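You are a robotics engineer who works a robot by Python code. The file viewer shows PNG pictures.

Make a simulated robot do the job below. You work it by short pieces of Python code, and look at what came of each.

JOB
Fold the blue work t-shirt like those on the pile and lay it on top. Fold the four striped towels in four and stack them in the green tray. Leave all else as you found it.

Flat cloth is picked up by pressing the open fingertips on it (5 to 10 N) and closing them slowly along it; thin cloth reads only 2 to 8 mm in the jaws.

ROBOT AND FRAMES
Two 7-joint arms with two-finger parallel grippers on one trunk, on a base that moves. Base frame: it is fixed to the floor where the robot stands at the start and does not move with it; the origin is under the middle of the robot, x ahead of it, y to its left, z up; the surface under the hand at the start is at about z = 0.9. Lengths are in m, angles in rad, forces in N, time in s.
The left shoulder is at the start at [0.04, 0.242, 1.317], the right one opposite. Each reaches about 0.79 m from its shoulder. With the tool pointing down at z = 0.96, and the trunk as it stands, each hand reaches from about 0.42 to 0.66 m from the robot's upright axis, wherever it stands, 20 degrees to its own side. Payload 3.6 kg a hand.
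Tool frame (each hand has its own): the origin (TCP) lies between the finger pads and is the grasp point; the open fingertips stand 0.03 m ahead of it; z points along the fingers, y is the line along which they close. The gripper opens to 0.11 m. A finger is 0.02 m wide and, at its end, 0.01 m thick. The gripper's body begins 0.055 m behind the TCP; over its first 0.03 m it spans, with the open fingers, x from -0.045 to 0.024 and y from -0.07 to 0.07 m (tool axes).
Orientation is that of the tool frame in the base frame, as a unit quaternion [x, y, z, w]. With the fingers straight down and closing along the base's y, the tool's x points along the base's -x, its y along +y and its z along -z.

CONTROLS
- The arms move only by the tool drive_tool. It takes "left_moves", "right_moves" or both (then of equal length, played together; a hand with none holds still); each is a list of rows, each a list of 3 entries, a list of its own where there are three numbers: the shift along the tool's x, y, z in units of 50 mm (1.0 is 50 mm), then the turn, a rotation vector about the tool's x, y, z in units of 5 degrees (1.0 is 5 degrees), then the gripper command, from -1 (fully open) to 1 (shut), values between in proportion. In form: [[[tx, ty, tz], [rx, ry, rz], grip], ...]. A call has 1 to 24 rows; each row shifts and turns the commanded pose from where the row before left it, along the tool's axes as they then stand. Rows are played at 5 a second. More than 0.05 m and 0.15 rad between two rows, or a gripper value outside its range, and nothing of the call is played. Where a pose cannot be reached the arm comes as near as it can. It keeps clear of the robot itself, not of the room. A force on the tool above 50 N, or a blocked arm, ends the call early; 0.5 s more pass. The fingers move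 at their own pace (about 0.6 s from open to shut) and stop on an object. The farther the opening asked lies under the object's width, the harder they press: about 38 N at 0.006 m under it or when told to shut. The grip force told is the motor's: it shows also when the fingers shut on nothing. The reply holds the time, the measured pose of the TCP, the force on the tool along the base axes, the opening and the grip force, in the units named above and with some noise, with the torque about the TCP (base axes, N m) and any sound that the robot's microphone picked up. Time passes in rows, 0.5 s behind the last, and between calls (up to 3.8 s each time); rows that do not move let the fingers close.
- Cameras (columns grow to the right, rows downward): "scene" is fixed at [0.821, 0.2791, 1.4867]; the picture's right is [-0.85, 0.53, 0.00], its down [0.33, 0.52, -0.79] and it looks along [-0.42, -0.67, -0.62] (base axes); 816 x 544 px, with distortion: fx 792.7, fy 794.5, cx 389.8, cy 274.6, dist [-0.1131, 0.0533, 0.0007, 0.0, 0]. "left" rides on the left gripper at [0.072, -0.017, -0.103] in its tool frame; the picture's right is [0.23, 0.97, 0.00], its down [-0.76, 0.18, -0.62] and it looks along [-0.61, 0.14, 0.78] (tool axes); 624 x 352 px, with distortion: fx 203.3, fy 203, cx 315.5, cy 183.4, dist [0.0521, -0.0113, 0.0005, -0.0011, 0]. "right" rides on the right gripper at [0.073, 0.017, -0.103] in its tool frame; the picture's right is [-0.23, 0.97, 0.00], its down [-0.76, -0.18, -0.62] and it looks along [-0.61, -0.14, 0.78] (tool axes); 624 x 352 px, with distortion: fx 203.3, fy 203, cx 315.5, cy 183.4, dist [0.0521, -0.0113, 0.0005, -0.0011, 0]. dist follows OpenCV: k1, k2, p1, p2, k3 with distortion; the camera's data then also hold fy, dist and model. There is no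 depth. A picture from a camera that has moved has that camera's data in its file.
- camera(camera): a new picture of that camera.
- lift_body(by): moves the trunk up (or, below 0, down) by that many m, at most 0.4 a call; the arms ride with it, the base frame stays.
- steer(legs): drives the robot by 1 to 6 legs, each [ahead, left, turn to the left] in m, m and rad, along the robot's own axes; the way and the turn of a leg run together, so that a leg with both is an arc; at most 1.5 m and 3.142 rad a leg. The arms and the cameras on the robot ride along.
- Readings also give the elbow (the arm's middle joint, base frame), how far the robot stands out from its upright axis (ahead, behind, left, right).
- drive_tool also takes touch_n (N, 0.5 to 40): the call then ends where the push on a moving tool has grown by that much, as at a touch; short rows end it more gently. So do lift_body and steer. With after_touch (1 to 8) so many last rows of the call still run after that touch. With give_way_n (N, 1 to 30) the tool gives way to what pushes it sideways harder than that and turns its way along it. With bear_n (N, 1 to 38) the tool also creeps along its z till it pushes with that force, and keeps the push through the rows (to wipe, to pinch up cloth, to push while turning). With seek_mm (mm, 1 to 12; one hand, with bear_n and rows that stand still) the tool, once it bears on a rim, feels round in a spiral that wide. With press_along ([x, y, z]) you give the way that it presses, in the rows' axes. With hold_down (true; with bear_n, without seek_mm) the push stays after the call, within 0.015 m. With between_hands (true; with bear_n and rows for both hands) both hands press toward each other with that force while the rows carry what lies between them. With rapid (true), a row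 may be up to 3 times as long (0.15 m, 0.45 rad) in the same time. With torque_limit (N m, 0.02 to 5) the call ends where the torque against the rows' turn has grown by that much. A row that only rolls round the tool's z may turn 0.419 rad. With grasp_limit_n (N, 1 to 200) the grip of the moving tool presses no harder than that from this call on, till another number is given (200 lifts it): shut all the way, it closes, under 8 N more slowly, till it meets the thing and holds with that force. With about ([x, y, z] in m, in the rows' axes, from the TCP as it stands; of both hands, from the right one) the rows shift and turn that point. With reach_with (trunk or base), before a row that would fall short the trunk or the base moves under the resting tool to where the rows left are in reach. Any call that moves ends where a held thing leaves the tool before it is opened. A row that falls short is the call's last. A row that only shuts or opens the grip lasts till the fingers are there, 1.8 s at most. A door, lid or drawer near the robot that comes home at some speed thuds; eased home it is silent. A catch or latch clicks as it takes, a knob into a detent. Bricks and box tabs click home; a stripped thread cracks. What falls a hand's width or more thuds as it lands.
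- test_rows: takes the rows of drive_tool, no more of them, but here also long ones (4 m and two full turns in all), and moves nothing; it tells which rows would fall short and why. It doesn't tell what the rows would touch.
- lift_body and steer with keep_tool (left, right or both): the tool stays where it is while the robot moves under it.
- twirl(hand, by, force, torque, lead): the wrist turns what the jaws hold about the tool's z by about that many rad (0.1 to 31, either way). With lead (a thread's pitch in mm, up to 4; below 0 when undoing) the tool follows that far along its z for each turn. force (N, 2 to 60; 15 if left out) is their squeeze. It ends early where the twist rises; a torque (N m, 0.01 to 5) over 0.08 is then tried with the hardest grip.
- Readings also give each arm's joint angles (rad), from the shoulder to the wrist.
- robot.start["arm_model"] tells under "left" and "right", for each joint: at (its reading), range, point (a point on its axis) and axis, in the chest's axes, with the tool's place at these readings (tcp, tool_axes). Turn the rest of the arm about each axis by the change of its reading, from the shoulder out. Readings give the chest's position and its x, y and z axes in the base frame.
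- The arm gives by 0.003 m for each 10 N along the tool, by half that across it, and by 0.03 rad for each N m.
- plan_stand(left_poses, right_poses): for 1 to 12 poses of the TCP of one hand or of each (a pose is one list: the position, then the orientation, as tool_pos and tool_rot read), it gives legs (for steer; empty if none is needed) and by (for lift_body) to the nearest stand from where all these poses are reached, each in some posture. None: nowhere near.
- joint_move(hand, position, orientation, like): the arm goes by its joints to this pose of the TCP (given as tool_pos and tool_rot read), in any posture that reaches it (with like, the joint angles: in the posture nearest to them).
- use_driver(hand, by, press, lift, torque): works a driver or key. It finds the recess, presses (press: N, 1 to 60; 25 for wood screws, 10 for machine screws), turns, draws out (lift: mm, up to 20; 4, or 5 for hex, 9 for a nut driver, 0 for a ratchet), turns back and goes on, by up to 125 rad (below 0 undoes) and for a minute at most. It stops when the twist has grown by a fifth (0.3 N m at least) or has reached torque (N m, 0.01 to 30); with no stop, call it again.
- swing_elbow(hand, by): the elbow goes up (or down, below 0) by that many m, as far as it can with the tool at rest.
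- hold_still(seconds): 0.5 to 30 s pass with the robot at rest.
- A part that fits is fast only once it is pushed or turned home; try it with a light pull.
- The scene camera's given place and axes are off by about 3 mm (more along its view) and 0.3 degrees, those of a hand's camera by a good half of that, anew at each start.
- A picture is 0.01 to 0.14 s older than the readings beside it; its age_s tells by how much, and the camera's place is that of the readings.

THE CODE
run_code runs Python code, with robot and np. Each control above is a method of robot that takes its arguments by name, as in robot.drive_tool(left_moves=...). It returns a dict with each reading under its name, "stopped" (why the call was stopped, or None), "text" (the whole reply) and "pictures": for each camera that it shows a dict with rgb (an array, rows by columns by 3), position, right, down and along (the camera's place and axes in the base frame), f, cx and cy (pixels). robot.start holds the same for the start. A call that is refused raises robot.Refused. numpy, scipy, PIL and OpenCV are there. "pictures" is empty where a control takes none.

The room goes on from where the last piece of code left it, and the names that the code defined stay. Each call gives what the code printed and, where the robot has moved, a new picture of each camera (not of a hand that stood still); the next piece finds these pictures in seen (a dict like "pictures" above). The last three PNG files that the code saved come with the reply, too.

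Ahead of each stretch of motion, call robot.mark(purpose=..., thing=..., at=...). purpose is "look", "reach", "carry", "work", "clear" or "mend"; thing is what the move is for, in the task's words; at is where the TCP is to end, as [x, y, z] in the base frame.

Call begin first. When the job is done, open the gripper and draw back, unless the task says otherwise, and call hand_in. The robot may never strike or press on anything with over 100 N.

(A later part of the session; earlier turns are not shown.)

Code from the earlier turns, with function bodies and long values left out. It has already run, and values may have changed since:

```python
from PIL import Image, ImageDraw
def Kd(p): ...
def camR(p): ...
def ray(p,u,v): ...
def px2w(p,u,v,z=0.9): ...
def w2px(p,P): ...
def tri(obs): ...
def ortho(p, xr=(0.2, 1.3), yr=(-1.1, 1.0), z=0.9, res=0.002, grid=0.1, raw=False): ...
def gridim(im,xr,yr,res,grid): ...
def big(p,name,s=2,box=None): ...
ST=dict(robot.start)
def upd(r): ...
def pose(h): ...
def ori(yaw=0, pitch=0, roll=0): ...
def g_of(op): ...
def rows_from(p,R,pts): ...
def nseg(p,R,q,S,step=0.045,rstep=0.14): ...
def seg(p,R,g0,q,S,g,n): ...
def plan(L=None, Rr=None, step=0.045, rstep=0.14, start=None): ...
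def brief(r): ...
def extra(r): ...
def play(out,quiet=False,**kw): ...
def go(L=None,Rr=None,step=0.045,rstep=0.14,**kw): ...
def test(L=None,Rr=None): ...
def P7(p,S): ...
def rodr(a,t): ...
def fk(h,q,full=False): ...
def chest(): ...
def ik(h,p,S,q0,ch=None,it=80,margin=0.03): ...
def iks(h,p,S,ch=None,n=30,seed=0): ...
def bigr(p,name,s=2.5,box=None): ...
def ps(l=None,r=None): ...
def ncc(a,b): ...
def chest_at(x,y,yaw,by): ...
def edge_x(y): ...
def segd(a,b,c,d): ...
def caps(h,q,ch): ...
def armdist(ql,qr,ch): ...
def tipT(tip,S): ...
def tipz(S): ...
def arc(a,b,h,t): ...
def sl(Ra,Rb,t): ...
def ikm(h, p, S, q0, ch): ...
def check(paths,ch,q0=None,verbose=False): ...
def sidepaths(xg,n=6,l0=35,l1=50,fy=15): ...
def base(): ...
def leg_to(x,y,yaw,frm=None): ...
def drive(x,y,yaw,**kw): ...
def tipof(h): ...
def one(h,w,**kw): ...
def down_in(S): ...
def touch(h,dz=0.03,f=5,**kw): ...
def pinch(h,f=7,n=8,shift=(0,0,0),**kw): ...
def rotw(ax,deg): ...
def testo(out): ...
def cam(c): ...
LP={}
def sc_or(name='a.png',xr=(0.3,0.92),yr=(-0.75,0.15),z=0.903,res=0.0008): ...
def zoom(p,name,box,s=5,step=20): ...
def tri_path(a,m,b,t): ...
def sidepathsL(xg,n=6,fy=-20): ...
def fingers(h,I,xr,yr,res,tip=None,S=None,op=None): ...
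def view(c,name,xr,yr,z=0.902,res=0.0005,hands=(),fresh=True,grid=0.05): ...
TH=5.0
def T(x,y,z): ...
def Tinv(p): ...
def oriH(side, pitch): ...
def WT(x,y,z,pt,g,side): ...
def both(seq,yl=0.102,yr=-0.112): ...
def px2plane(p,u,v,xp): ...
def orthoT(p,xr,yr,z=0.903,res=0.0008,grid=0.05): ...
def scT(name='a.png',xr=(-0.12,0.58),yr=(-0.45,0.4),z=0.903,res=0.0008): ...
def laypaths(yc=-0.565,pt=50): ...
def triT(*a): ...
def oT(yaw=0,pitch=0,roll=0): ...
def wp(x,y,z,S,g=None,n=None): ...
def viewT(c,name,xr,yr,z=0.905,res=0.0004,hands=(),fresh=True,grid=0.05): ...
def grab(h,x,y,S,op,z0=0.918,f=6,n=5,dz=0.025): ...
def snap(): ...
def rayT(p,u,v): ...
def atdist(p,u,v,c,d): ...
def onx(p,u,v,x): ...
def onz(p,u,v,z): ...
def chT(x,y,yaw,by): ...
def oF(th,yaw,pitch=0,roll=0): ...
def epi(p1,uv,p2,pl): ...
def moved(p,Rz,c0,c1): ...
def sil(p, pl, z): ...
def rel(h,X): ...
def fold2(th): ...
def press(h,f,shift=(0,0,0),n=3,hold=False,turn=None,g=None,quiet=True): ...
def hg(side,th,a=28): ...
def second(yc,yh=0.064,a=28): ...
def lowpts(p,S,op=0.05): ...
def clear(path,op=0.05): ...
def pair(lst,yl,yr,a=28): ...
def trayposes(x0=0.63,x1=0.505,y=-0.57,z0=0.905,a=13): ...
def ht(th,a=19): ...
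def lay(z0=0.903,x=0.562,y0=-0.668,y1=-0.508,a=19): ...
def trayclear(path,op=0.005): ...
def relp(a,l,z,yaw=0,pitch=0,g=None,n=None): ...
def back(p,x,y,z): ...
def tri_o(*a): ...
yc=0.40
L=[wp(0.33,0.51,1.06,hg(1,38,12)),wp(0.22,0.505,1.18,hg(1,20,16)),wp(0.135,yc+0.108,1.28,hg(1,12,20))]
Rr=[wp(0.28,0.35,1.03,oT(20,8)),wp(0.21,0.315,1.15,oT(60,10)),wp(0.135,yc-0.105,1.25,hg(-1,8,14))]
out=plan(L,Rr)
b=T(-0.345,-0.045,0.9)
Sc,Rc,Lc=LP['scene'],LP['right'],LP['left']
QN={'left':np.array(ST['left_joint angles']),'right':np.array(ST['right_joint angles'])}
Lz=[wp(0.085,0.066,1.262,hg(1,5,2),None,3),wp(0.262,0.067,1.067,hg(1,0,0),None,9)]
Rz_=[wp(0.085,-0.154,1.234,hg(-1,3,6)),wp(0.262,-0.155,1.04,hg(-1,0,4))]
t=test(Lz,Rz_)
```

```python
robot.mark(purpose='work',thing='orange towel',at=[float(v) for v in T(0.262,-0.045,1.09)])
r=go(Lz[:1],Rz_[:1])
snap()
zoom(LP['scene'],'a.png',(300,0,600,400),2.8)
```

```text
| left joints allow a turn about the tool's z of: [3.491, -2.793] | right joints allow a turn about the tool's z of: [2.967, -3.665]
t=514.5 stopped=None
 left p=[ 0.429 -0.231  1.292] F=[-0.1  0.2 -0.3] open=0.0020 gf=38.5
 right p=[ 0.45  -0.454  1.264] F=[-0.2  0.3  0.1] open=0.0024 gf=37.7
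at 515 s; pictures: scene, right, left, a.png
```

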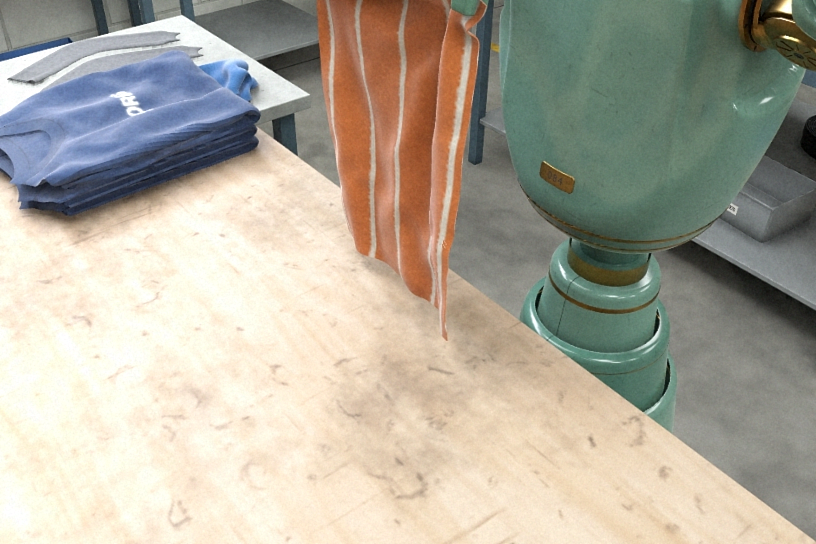

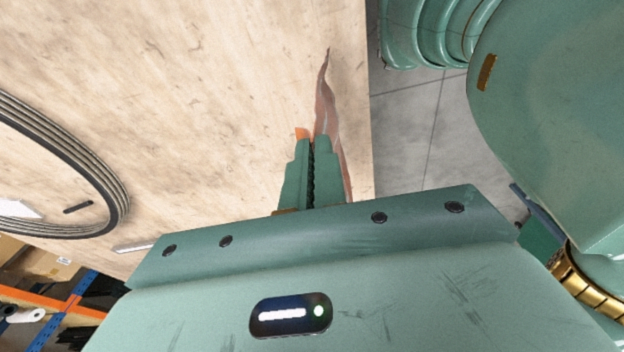

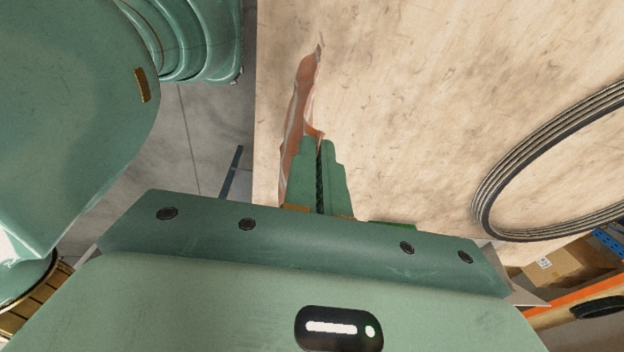

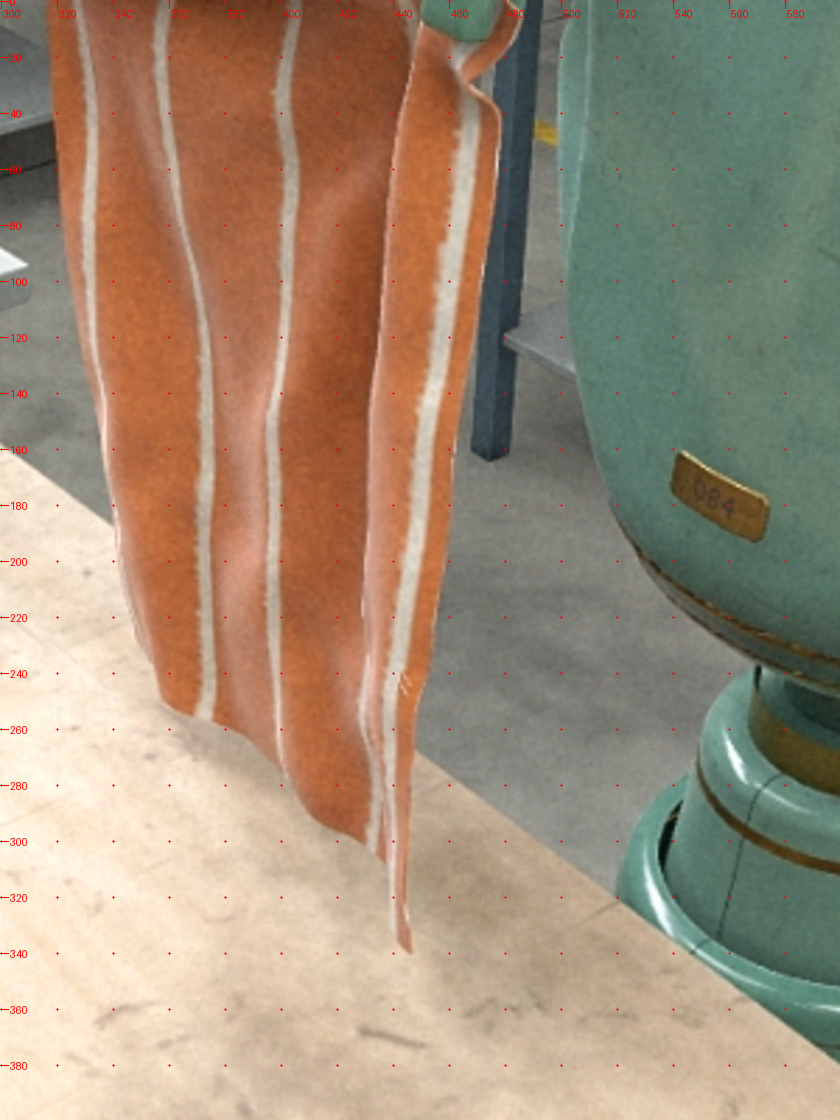

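```python
Lz=[wp(0.262,0.071,1.067,hg(1,0,0),None,10)];Rz_=[wp(0.262,-0.157,1.04,hg(-1,0,4))]
r=go(Lz,Rz_)
snap()
zoom(LP['scene'],'a.png',(180,100,540,440),3)
viewT('left','b.png',(0.0,0.34),(-0.2,0.14),0.903,0.0004,('left',),fresh=False)
viewT('right','c.png',(0.0,0.34),(-0.22,0.12),0.903,0.0004,('right',),fresh=False)
```

```text
| left joints allow a turn about the tool's z of: [3.142, -3.491] | right joints allow a turn about the tool's z of: [3.316, -2.967]
t=517.7 stopped=None
 left p=[ 0.609 -0.213  1.096] F=[ 0.2 -2.1 -1.1] open=0.0020 gf=37.8
 right p=[ 0.627 -0.44   1.068] F=[-1.   2.7  0.8] open=0.0024 gf=37.9
at 518 s; pictures: scene, right, left, a.png, b.png, c.png
```

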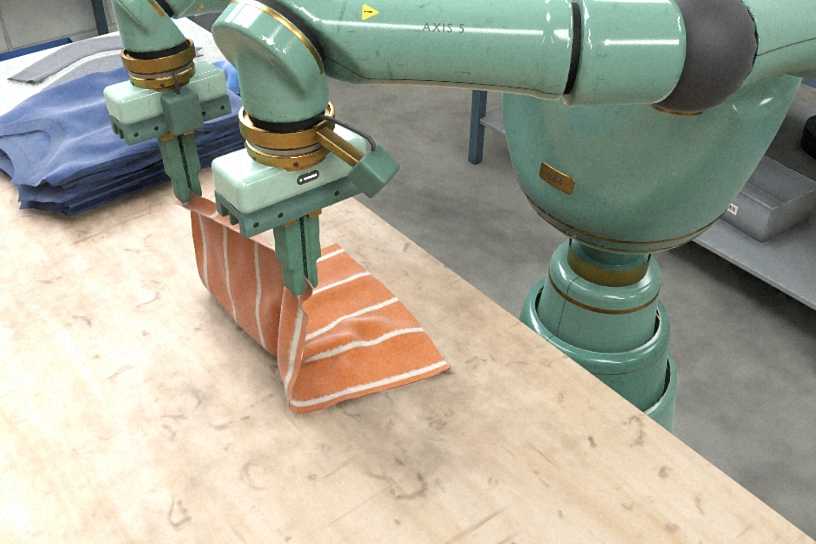

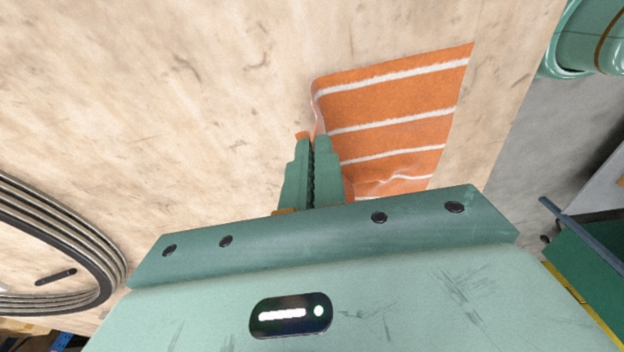

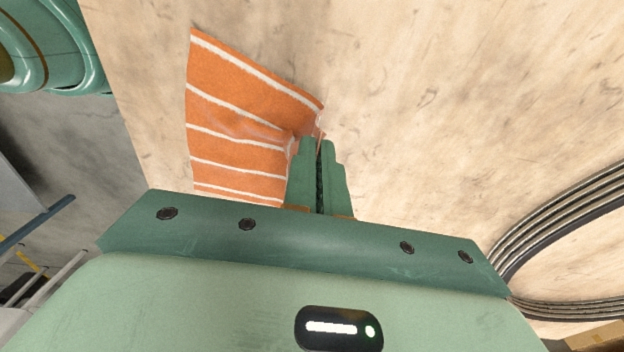

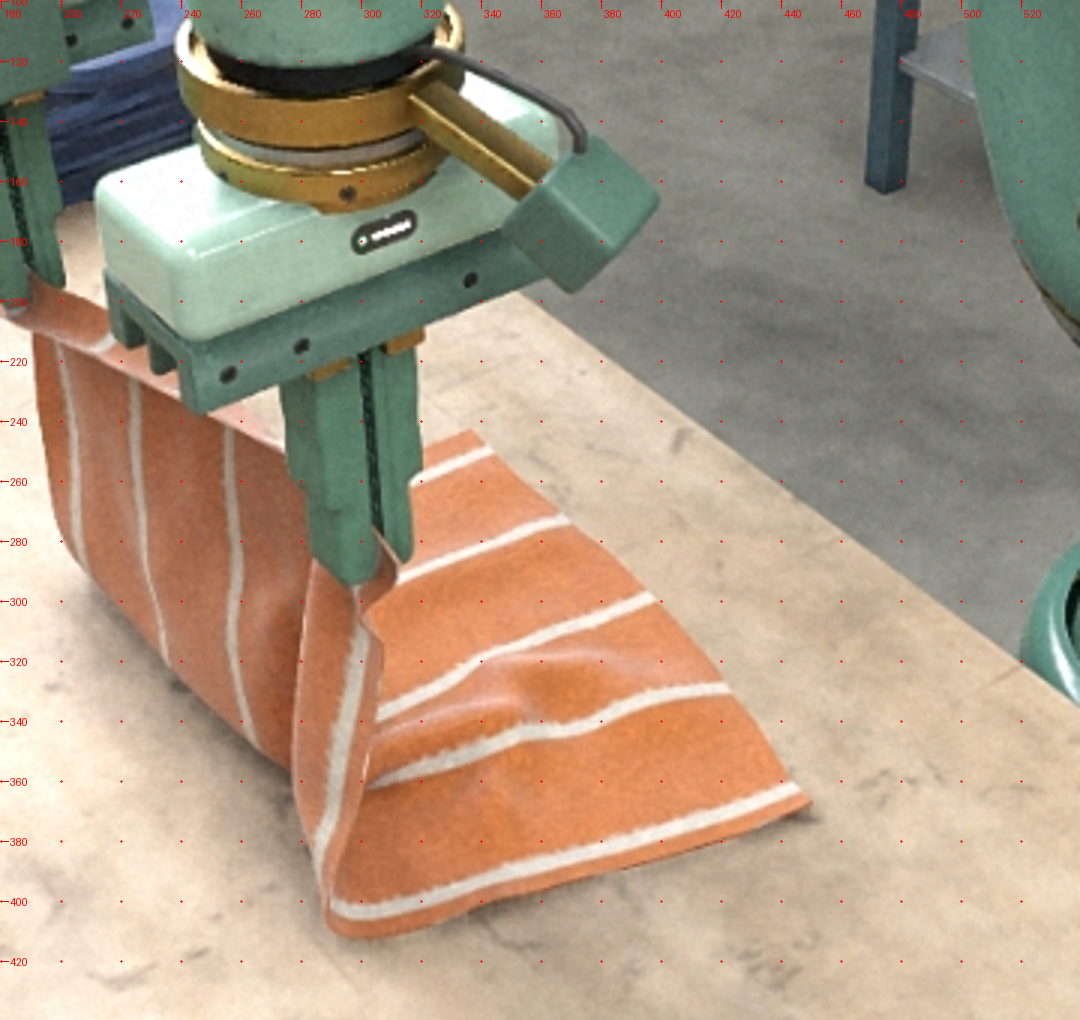

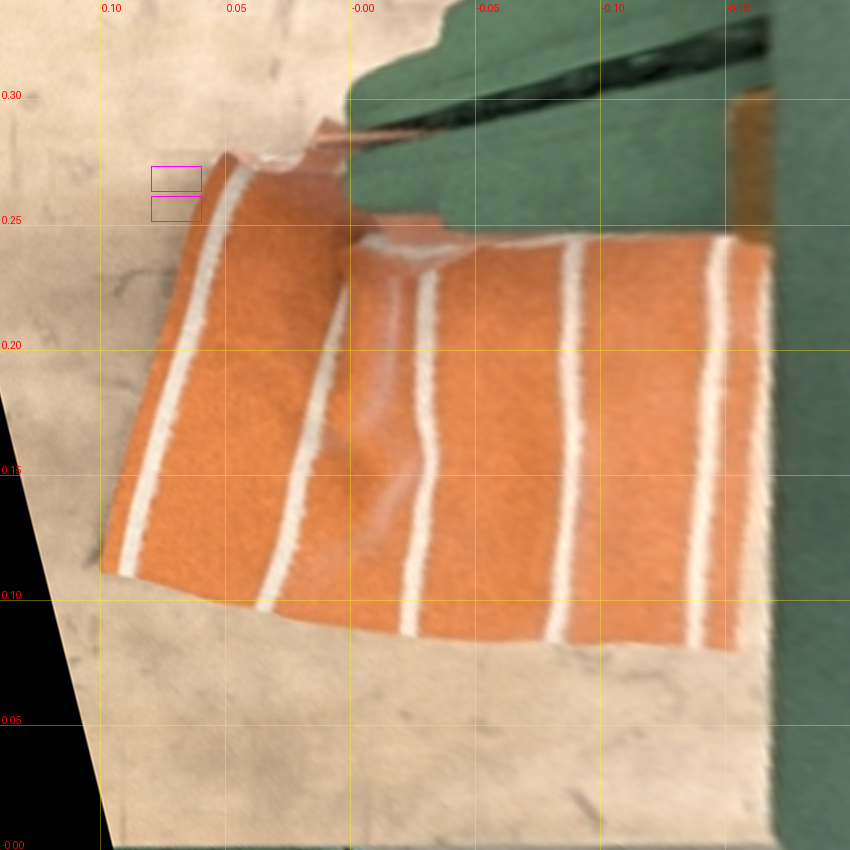

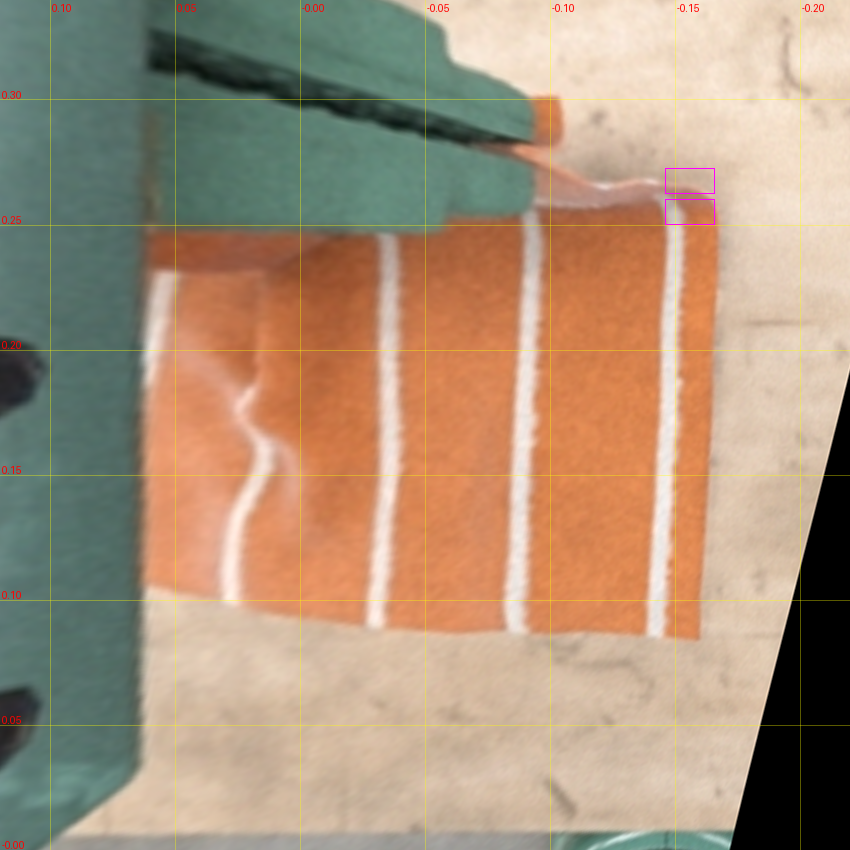

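```python
QN={'left':np.array(ST['left_joint angles']),'right':np.array(ST['right_joint angles'])}
Lz=[wp(0.245,0.075,1.07,hg(1,8,-24),None,4)];Rz_=[wp(0.245,-0.152,1.055,hg(-1,5,8))]
Lf=Lz+[wp(0.19,0.078,1.0,hg(1,15,-24)),wp(0.12,0.078,0.914,hg(1,27,-22))];Rf=Rz_+[wp(0.2,-0.15,0.98,hg(-1,15,8)),wp(0.135,-0.15,0.914,hg(-1,27,8))]
print(check(plan(Lf,Rf),chest(),QN));t=test(Lf,Rf)
if 'every row' in t['text']:
    r=go(Lz,Rz_)
    snap()
    zoom(LP['scene'],'a.png',(180,100,540,440),3)
    viewT('left','b.png',(0.0,0.34),(-0.2,0.14),0.903,0.0004,('left',),fresh=False)
```

```text
({'left': 0.0001, 'right': 0.0002}, 0.067, 1.061, 0.47)
every row is in reach
  | left joints allow a turn about the tool's z of: [3.491, -3.142] | right joints allow a turn about the tool's z of: [3.665, -3.316]
t=519.3 stopped=None
 left p=[ 0.587 -0.221  1.098] F=[-0.2  0.  -0.4] open=0.0020 gf=38.4
 right p=[ 0.608 -0.44   1.086] F=[-0.5  0.1  0.2] open=0.0024 gf=38.1
at 520 s; pictures: scene, right, left, a.png, b.png
```

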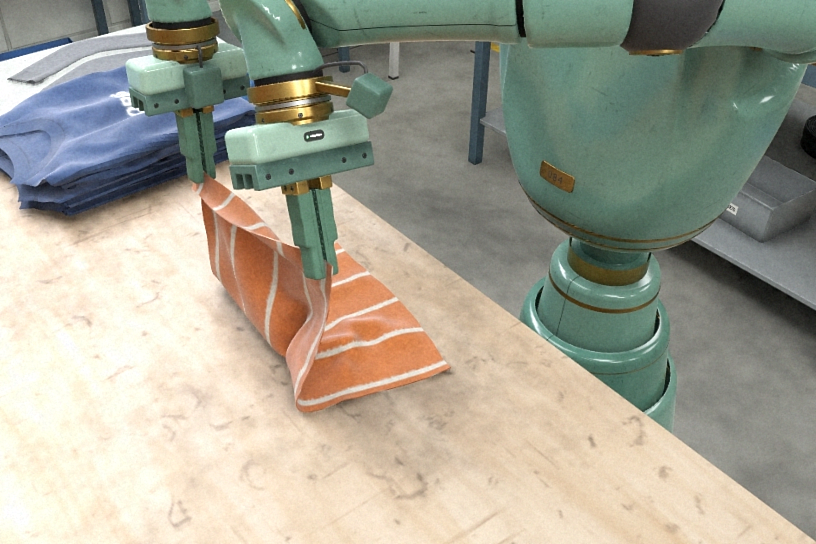

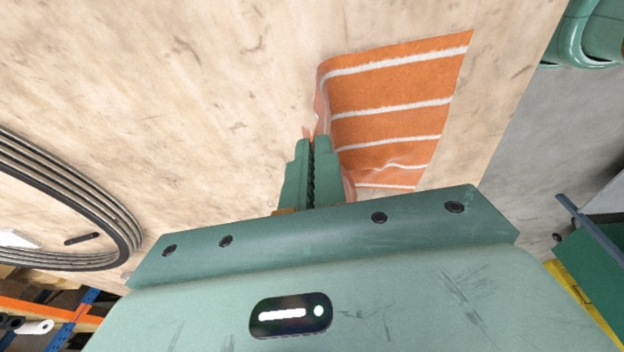

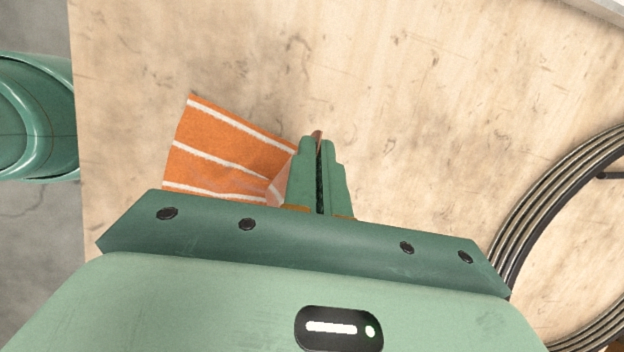

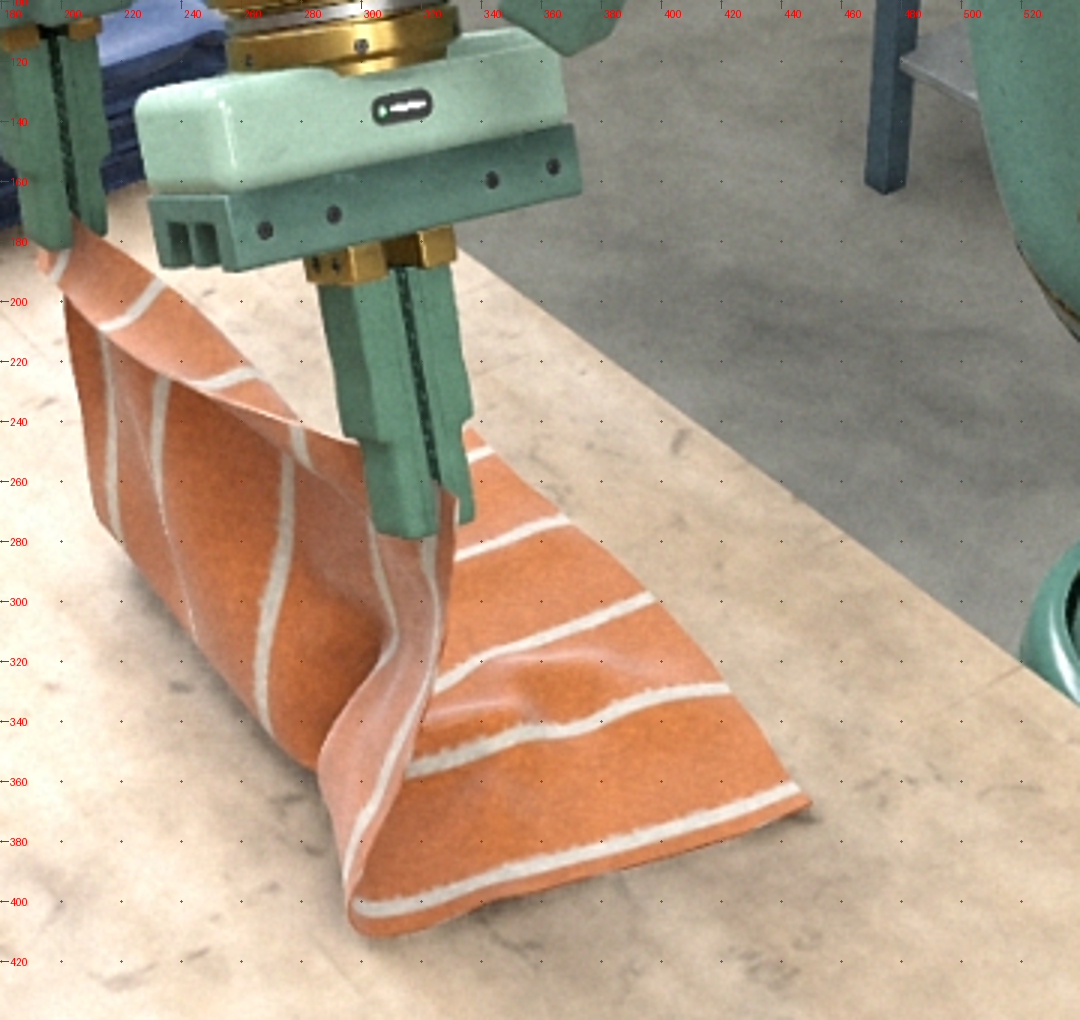

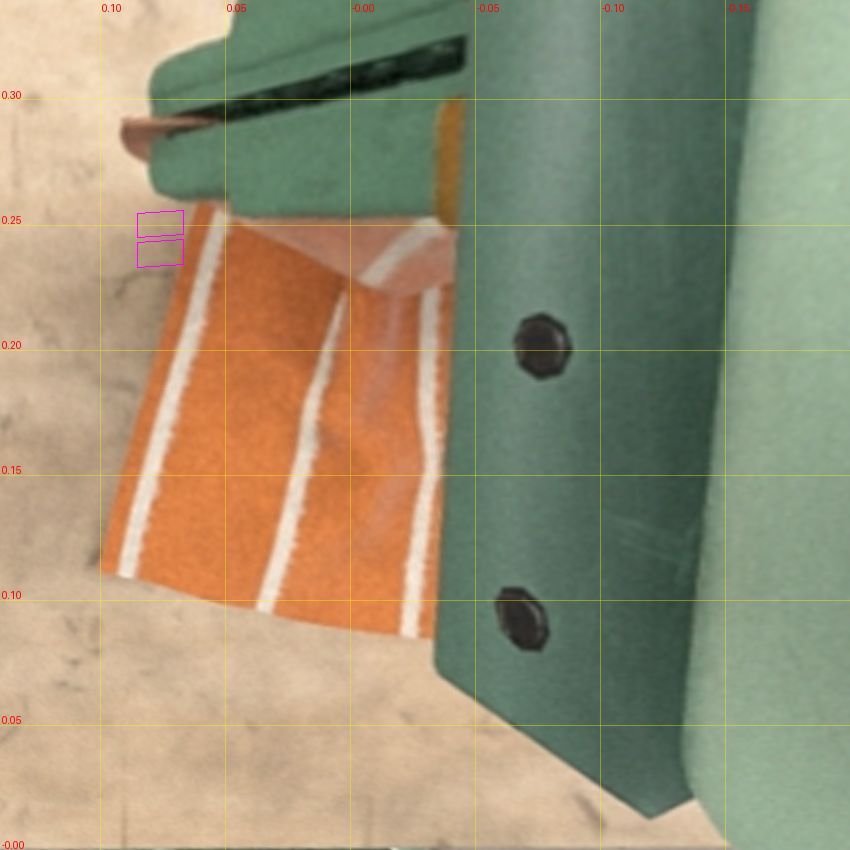

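```python
Lz=[wp(0.09,0.082,1.262,hg(1,8,-20),None,7)];Rz_=[wp(0.09,-0.155,1.24,hg(-1,3,6))]
t=test(Lz,Rz_)
if 'every row' in t['text']:
    robot.mark(purpose='mend',thing='orange towel',at=[float(v) for v in T(0.262,-0.045,1.09)])
    r=go(Lz,Rz_)
    snap()
    zoom(LP['scene'],'a.png',(300,0,600,400),2.8)
```

```text
left hand would fall short: row 1 (row 1: joint 5 at its end (1 is at the shoulder); short by 0.019 m and 0.0 rad; another posture of the arm reaches the last pose; with reach_with the robot looks for a place from which the rows are in reach)
at 520 s; pictures: scene
```

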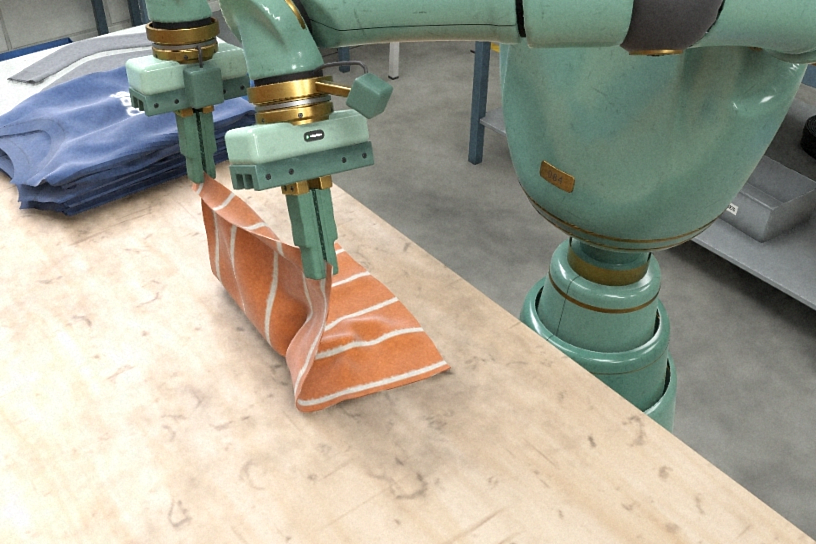

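```python
for x,z,th,a in((0.10,1.25,15,-18),(0.10,1.245,20,-18),(0.12,1.23,15,-20),(0.14,1.21,10,-20)):
    Lz=[wp(x,0.082,z,hg(1,th,a),None,7)];Rz_=[wp(x,-0.155,z-0.022,hg(-1,5,6))]
    print(x,z,th,a,end=' ');t=test(Lz,Rz_)
    if 'every row' in t['text']: break
robot.mark(purpose='mend',thing='orange towel',at=[float(v) for v in T(0.262,-0.045,1.09)])
if 'every row' in t['text']:
    r=go(Lz,Rz_)
    snap()
    zoom(LP['scene'],'a.png',(280,0,580,400),2.8)
```

```text
0.1 1.25 15 -18 every row is in reach
  | left joints allow a turn about the tool's z of: [3.84, -3.142] | right joints allow a turn about the tool's z of: [3.142, -3.84]
t=521.5 stopped=None
 left p=[ 0.438 -0.225  1.277] F=[ 0.  -2.4 -0.9] open=0.0020 gf=38.1
 right p=[ 0.463 -0.454  1.257] F=[-0.7  3.   0.4] open=0.0024 gf=38.2
at 524 s; pictures: scene, right, left, a.png
```

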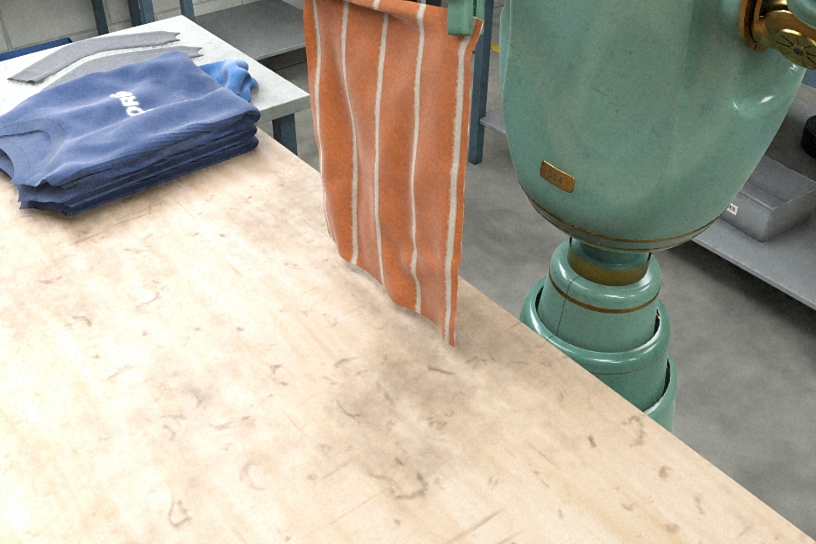

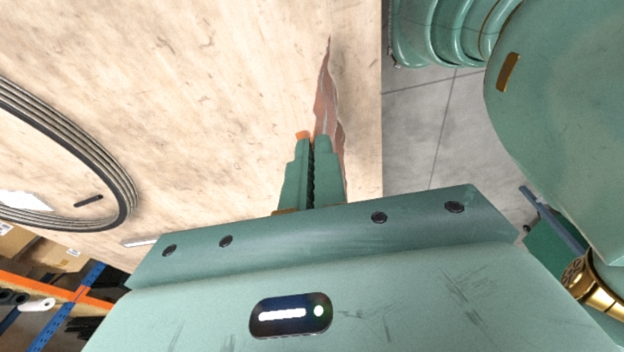

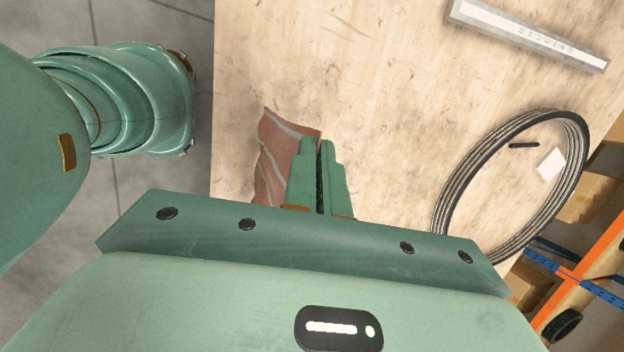

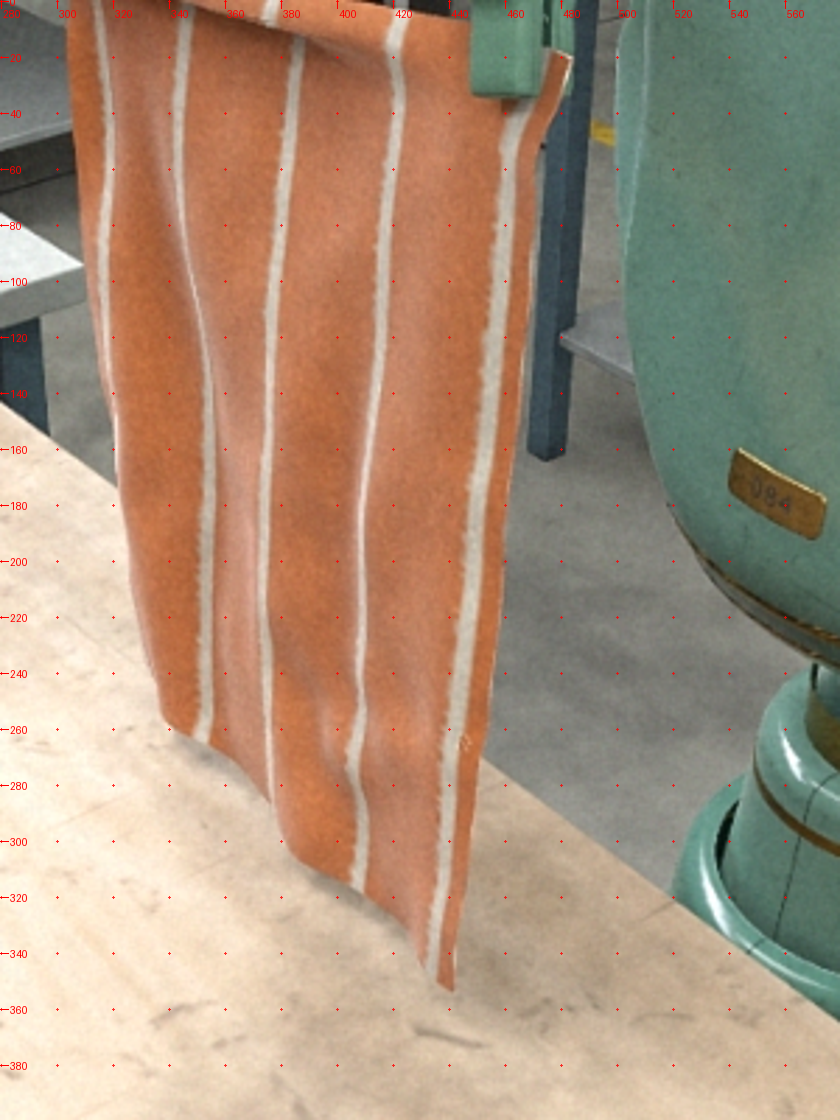

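```python
Lz=[wp(0.27,0.081,1.064,hg(1,6,-20),None,10)];Rz_=[wp(0.27,-0.154,1.042,hg(-1,3,6))]
t=test(Lz,Rz_)
if 'every row' in t['text']:
    robot.mark(purpose='work',thing='orange towel',at=[float(v) for v in T(0.11,-0.04,0.94)])
    r=go(Lz,Rz_)
    snap()
    zoom(LP['scene'],'a.png',(160,100,520,440),3)
    viewT('left','b.png',(0.0,0.34),(-0.2,0.14),0.903,0.0004,('left',),fresh=False)
    viewT('right','c.png',(0.0,0.34),(-0.22,0.12),0.903,0.0004,('right',),fresh=False)
```

```text
every row is in reach
  | left joints allow a turn about the tool's z of: [3.142, -3.316] | right joints allow a turn about the tool's z of: [3.316, -2.967]
t=528.1 stopped=None
 left p=[ 0.614 -0.212  1.094] F=[ 0.  -5.4 -0.9] open=0.0020 gf=38.4
 right p=[ 0.635 -0.438  1.072] F=[-1.   5.5  1. ] open=0.0024 gf=38.0
at 529 s; pictures: scene, right, left, a.png, b.png, c.png
```

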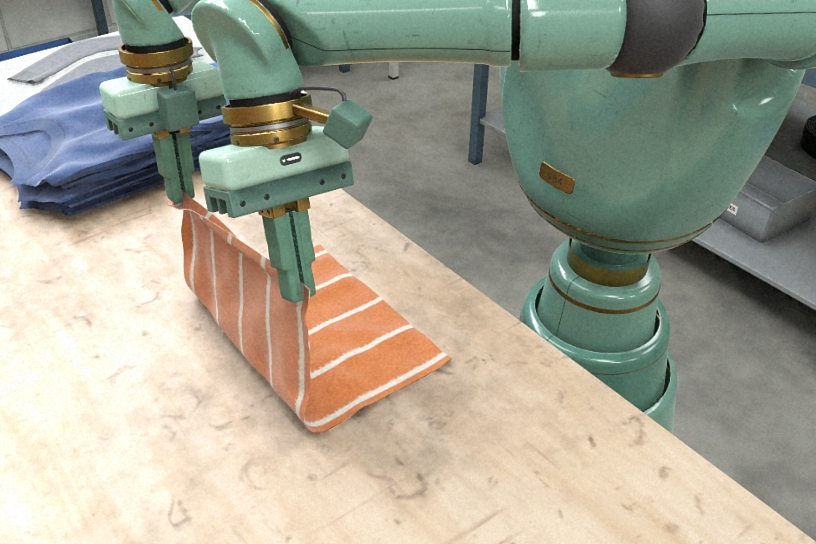

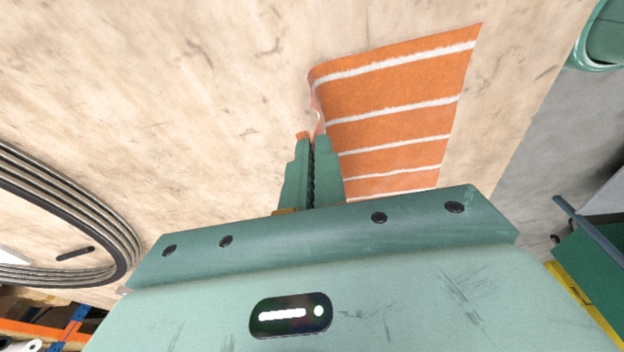

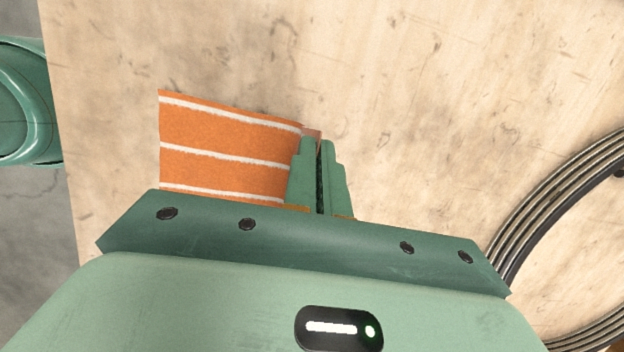

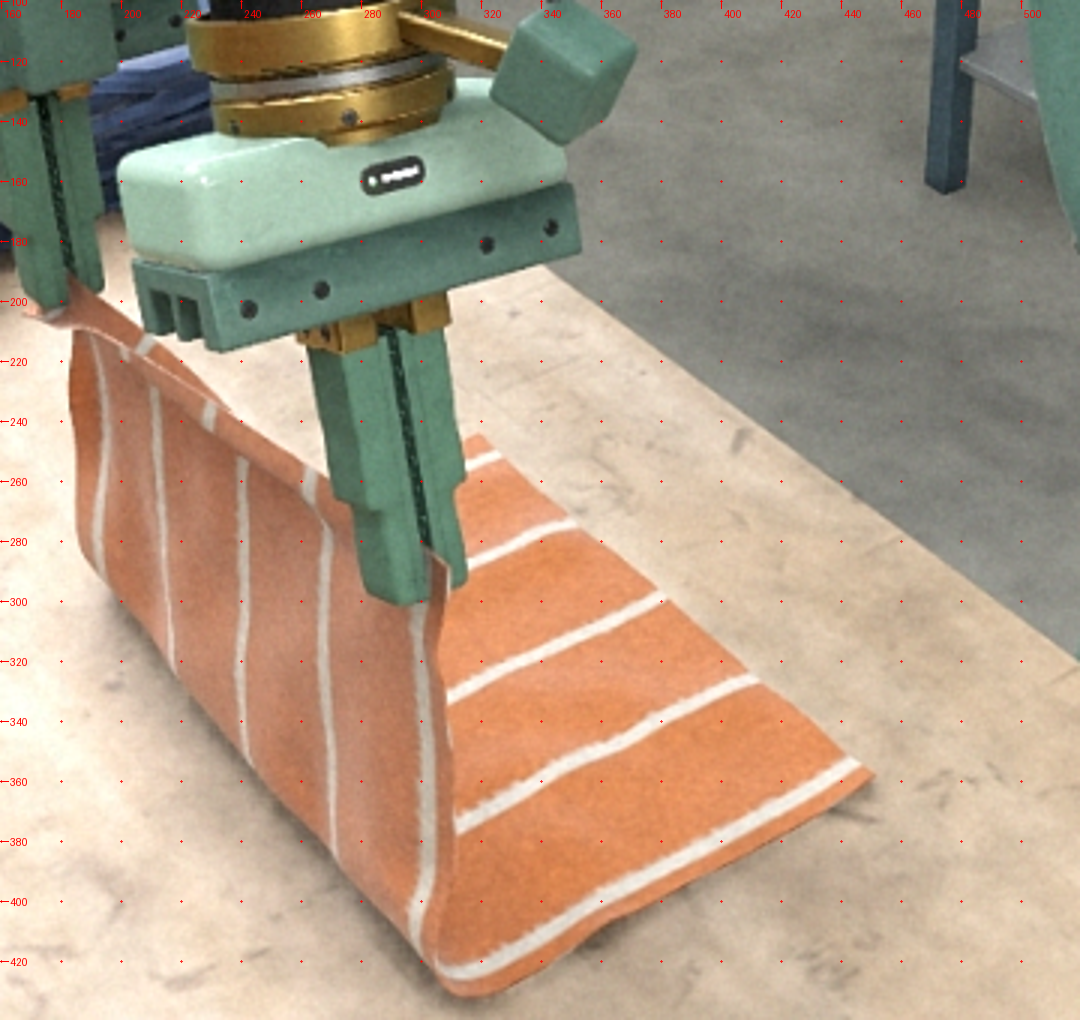

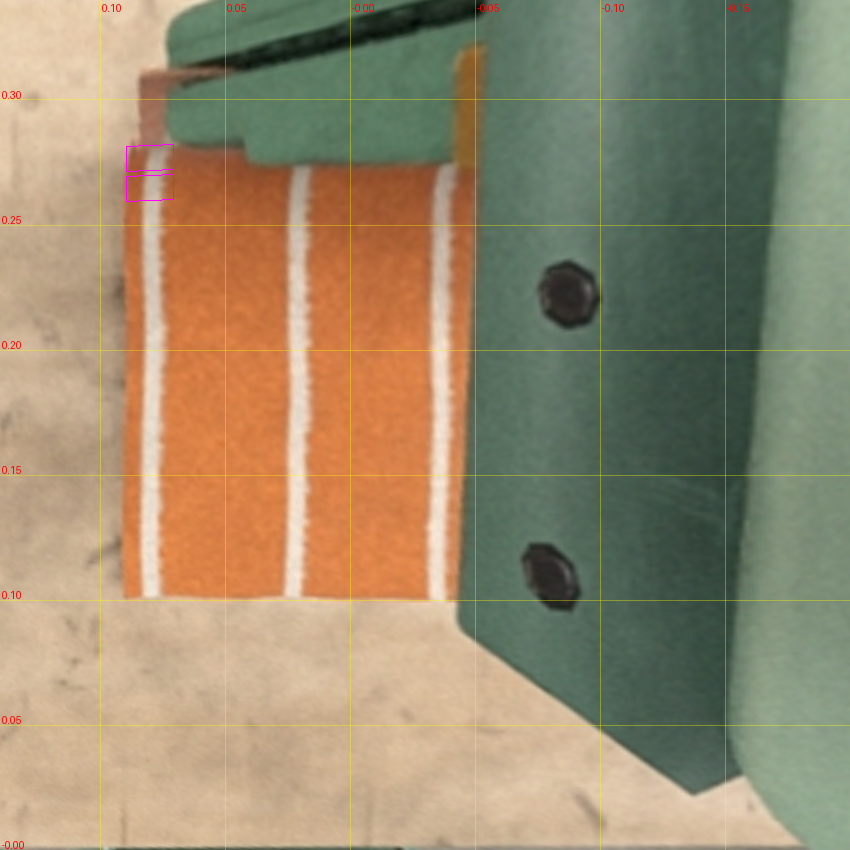

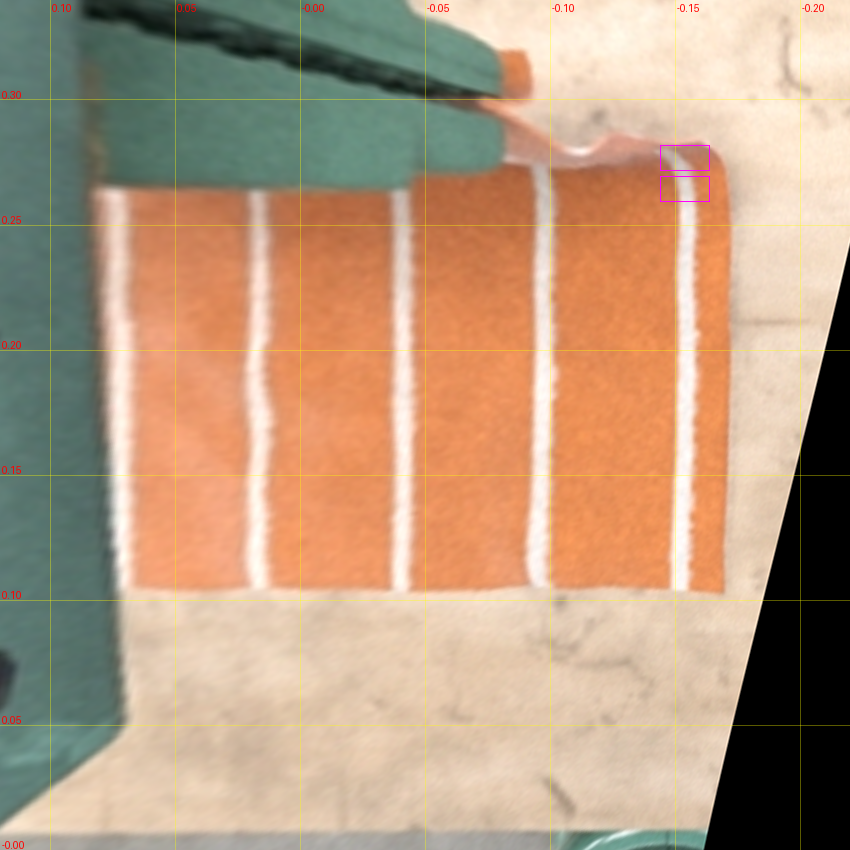

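```python
Lz=[wp(0.197,0.079,0.998,hg(1,16,-20),None,5),wp(0.122,0.079,0.916,hg(1,27,-20),None,5)]
Rz_=[wp(0.212,-0.152,0.984,hg(-1,15,6)),wp(0.149,-0.151,0.913,hg(-1,27,6))]
t=test(Lz,Rz_)
if 'every row' in t['text']:
    r=go(Lz,Rz_)
    snap()
    zoom(LP['scene'],'a.png',(160,140,520,460),3)
    zoom(LP['right'],'b.png',(180,0,460,220),4)
```

```text
every row is in reach
  | left joints allow a turn about the tool's z of: [3.84, -2.094] | right joints allow a turn about the tool's z of: [3.491, -3.316]
t=531.5 stopped=None
 left p=[ 0.456 -0.225  0.941] F=[ 0.6 -3.3 -0.4] open=0.0020 gf=37.9
 right p=[ 0.501 -0.448  0.94 ] F=[-0.5  3.3  0.3] open=0.0024 gf=37.6
at 532 s; pictures: scene, right, left, a.png, b.png
```

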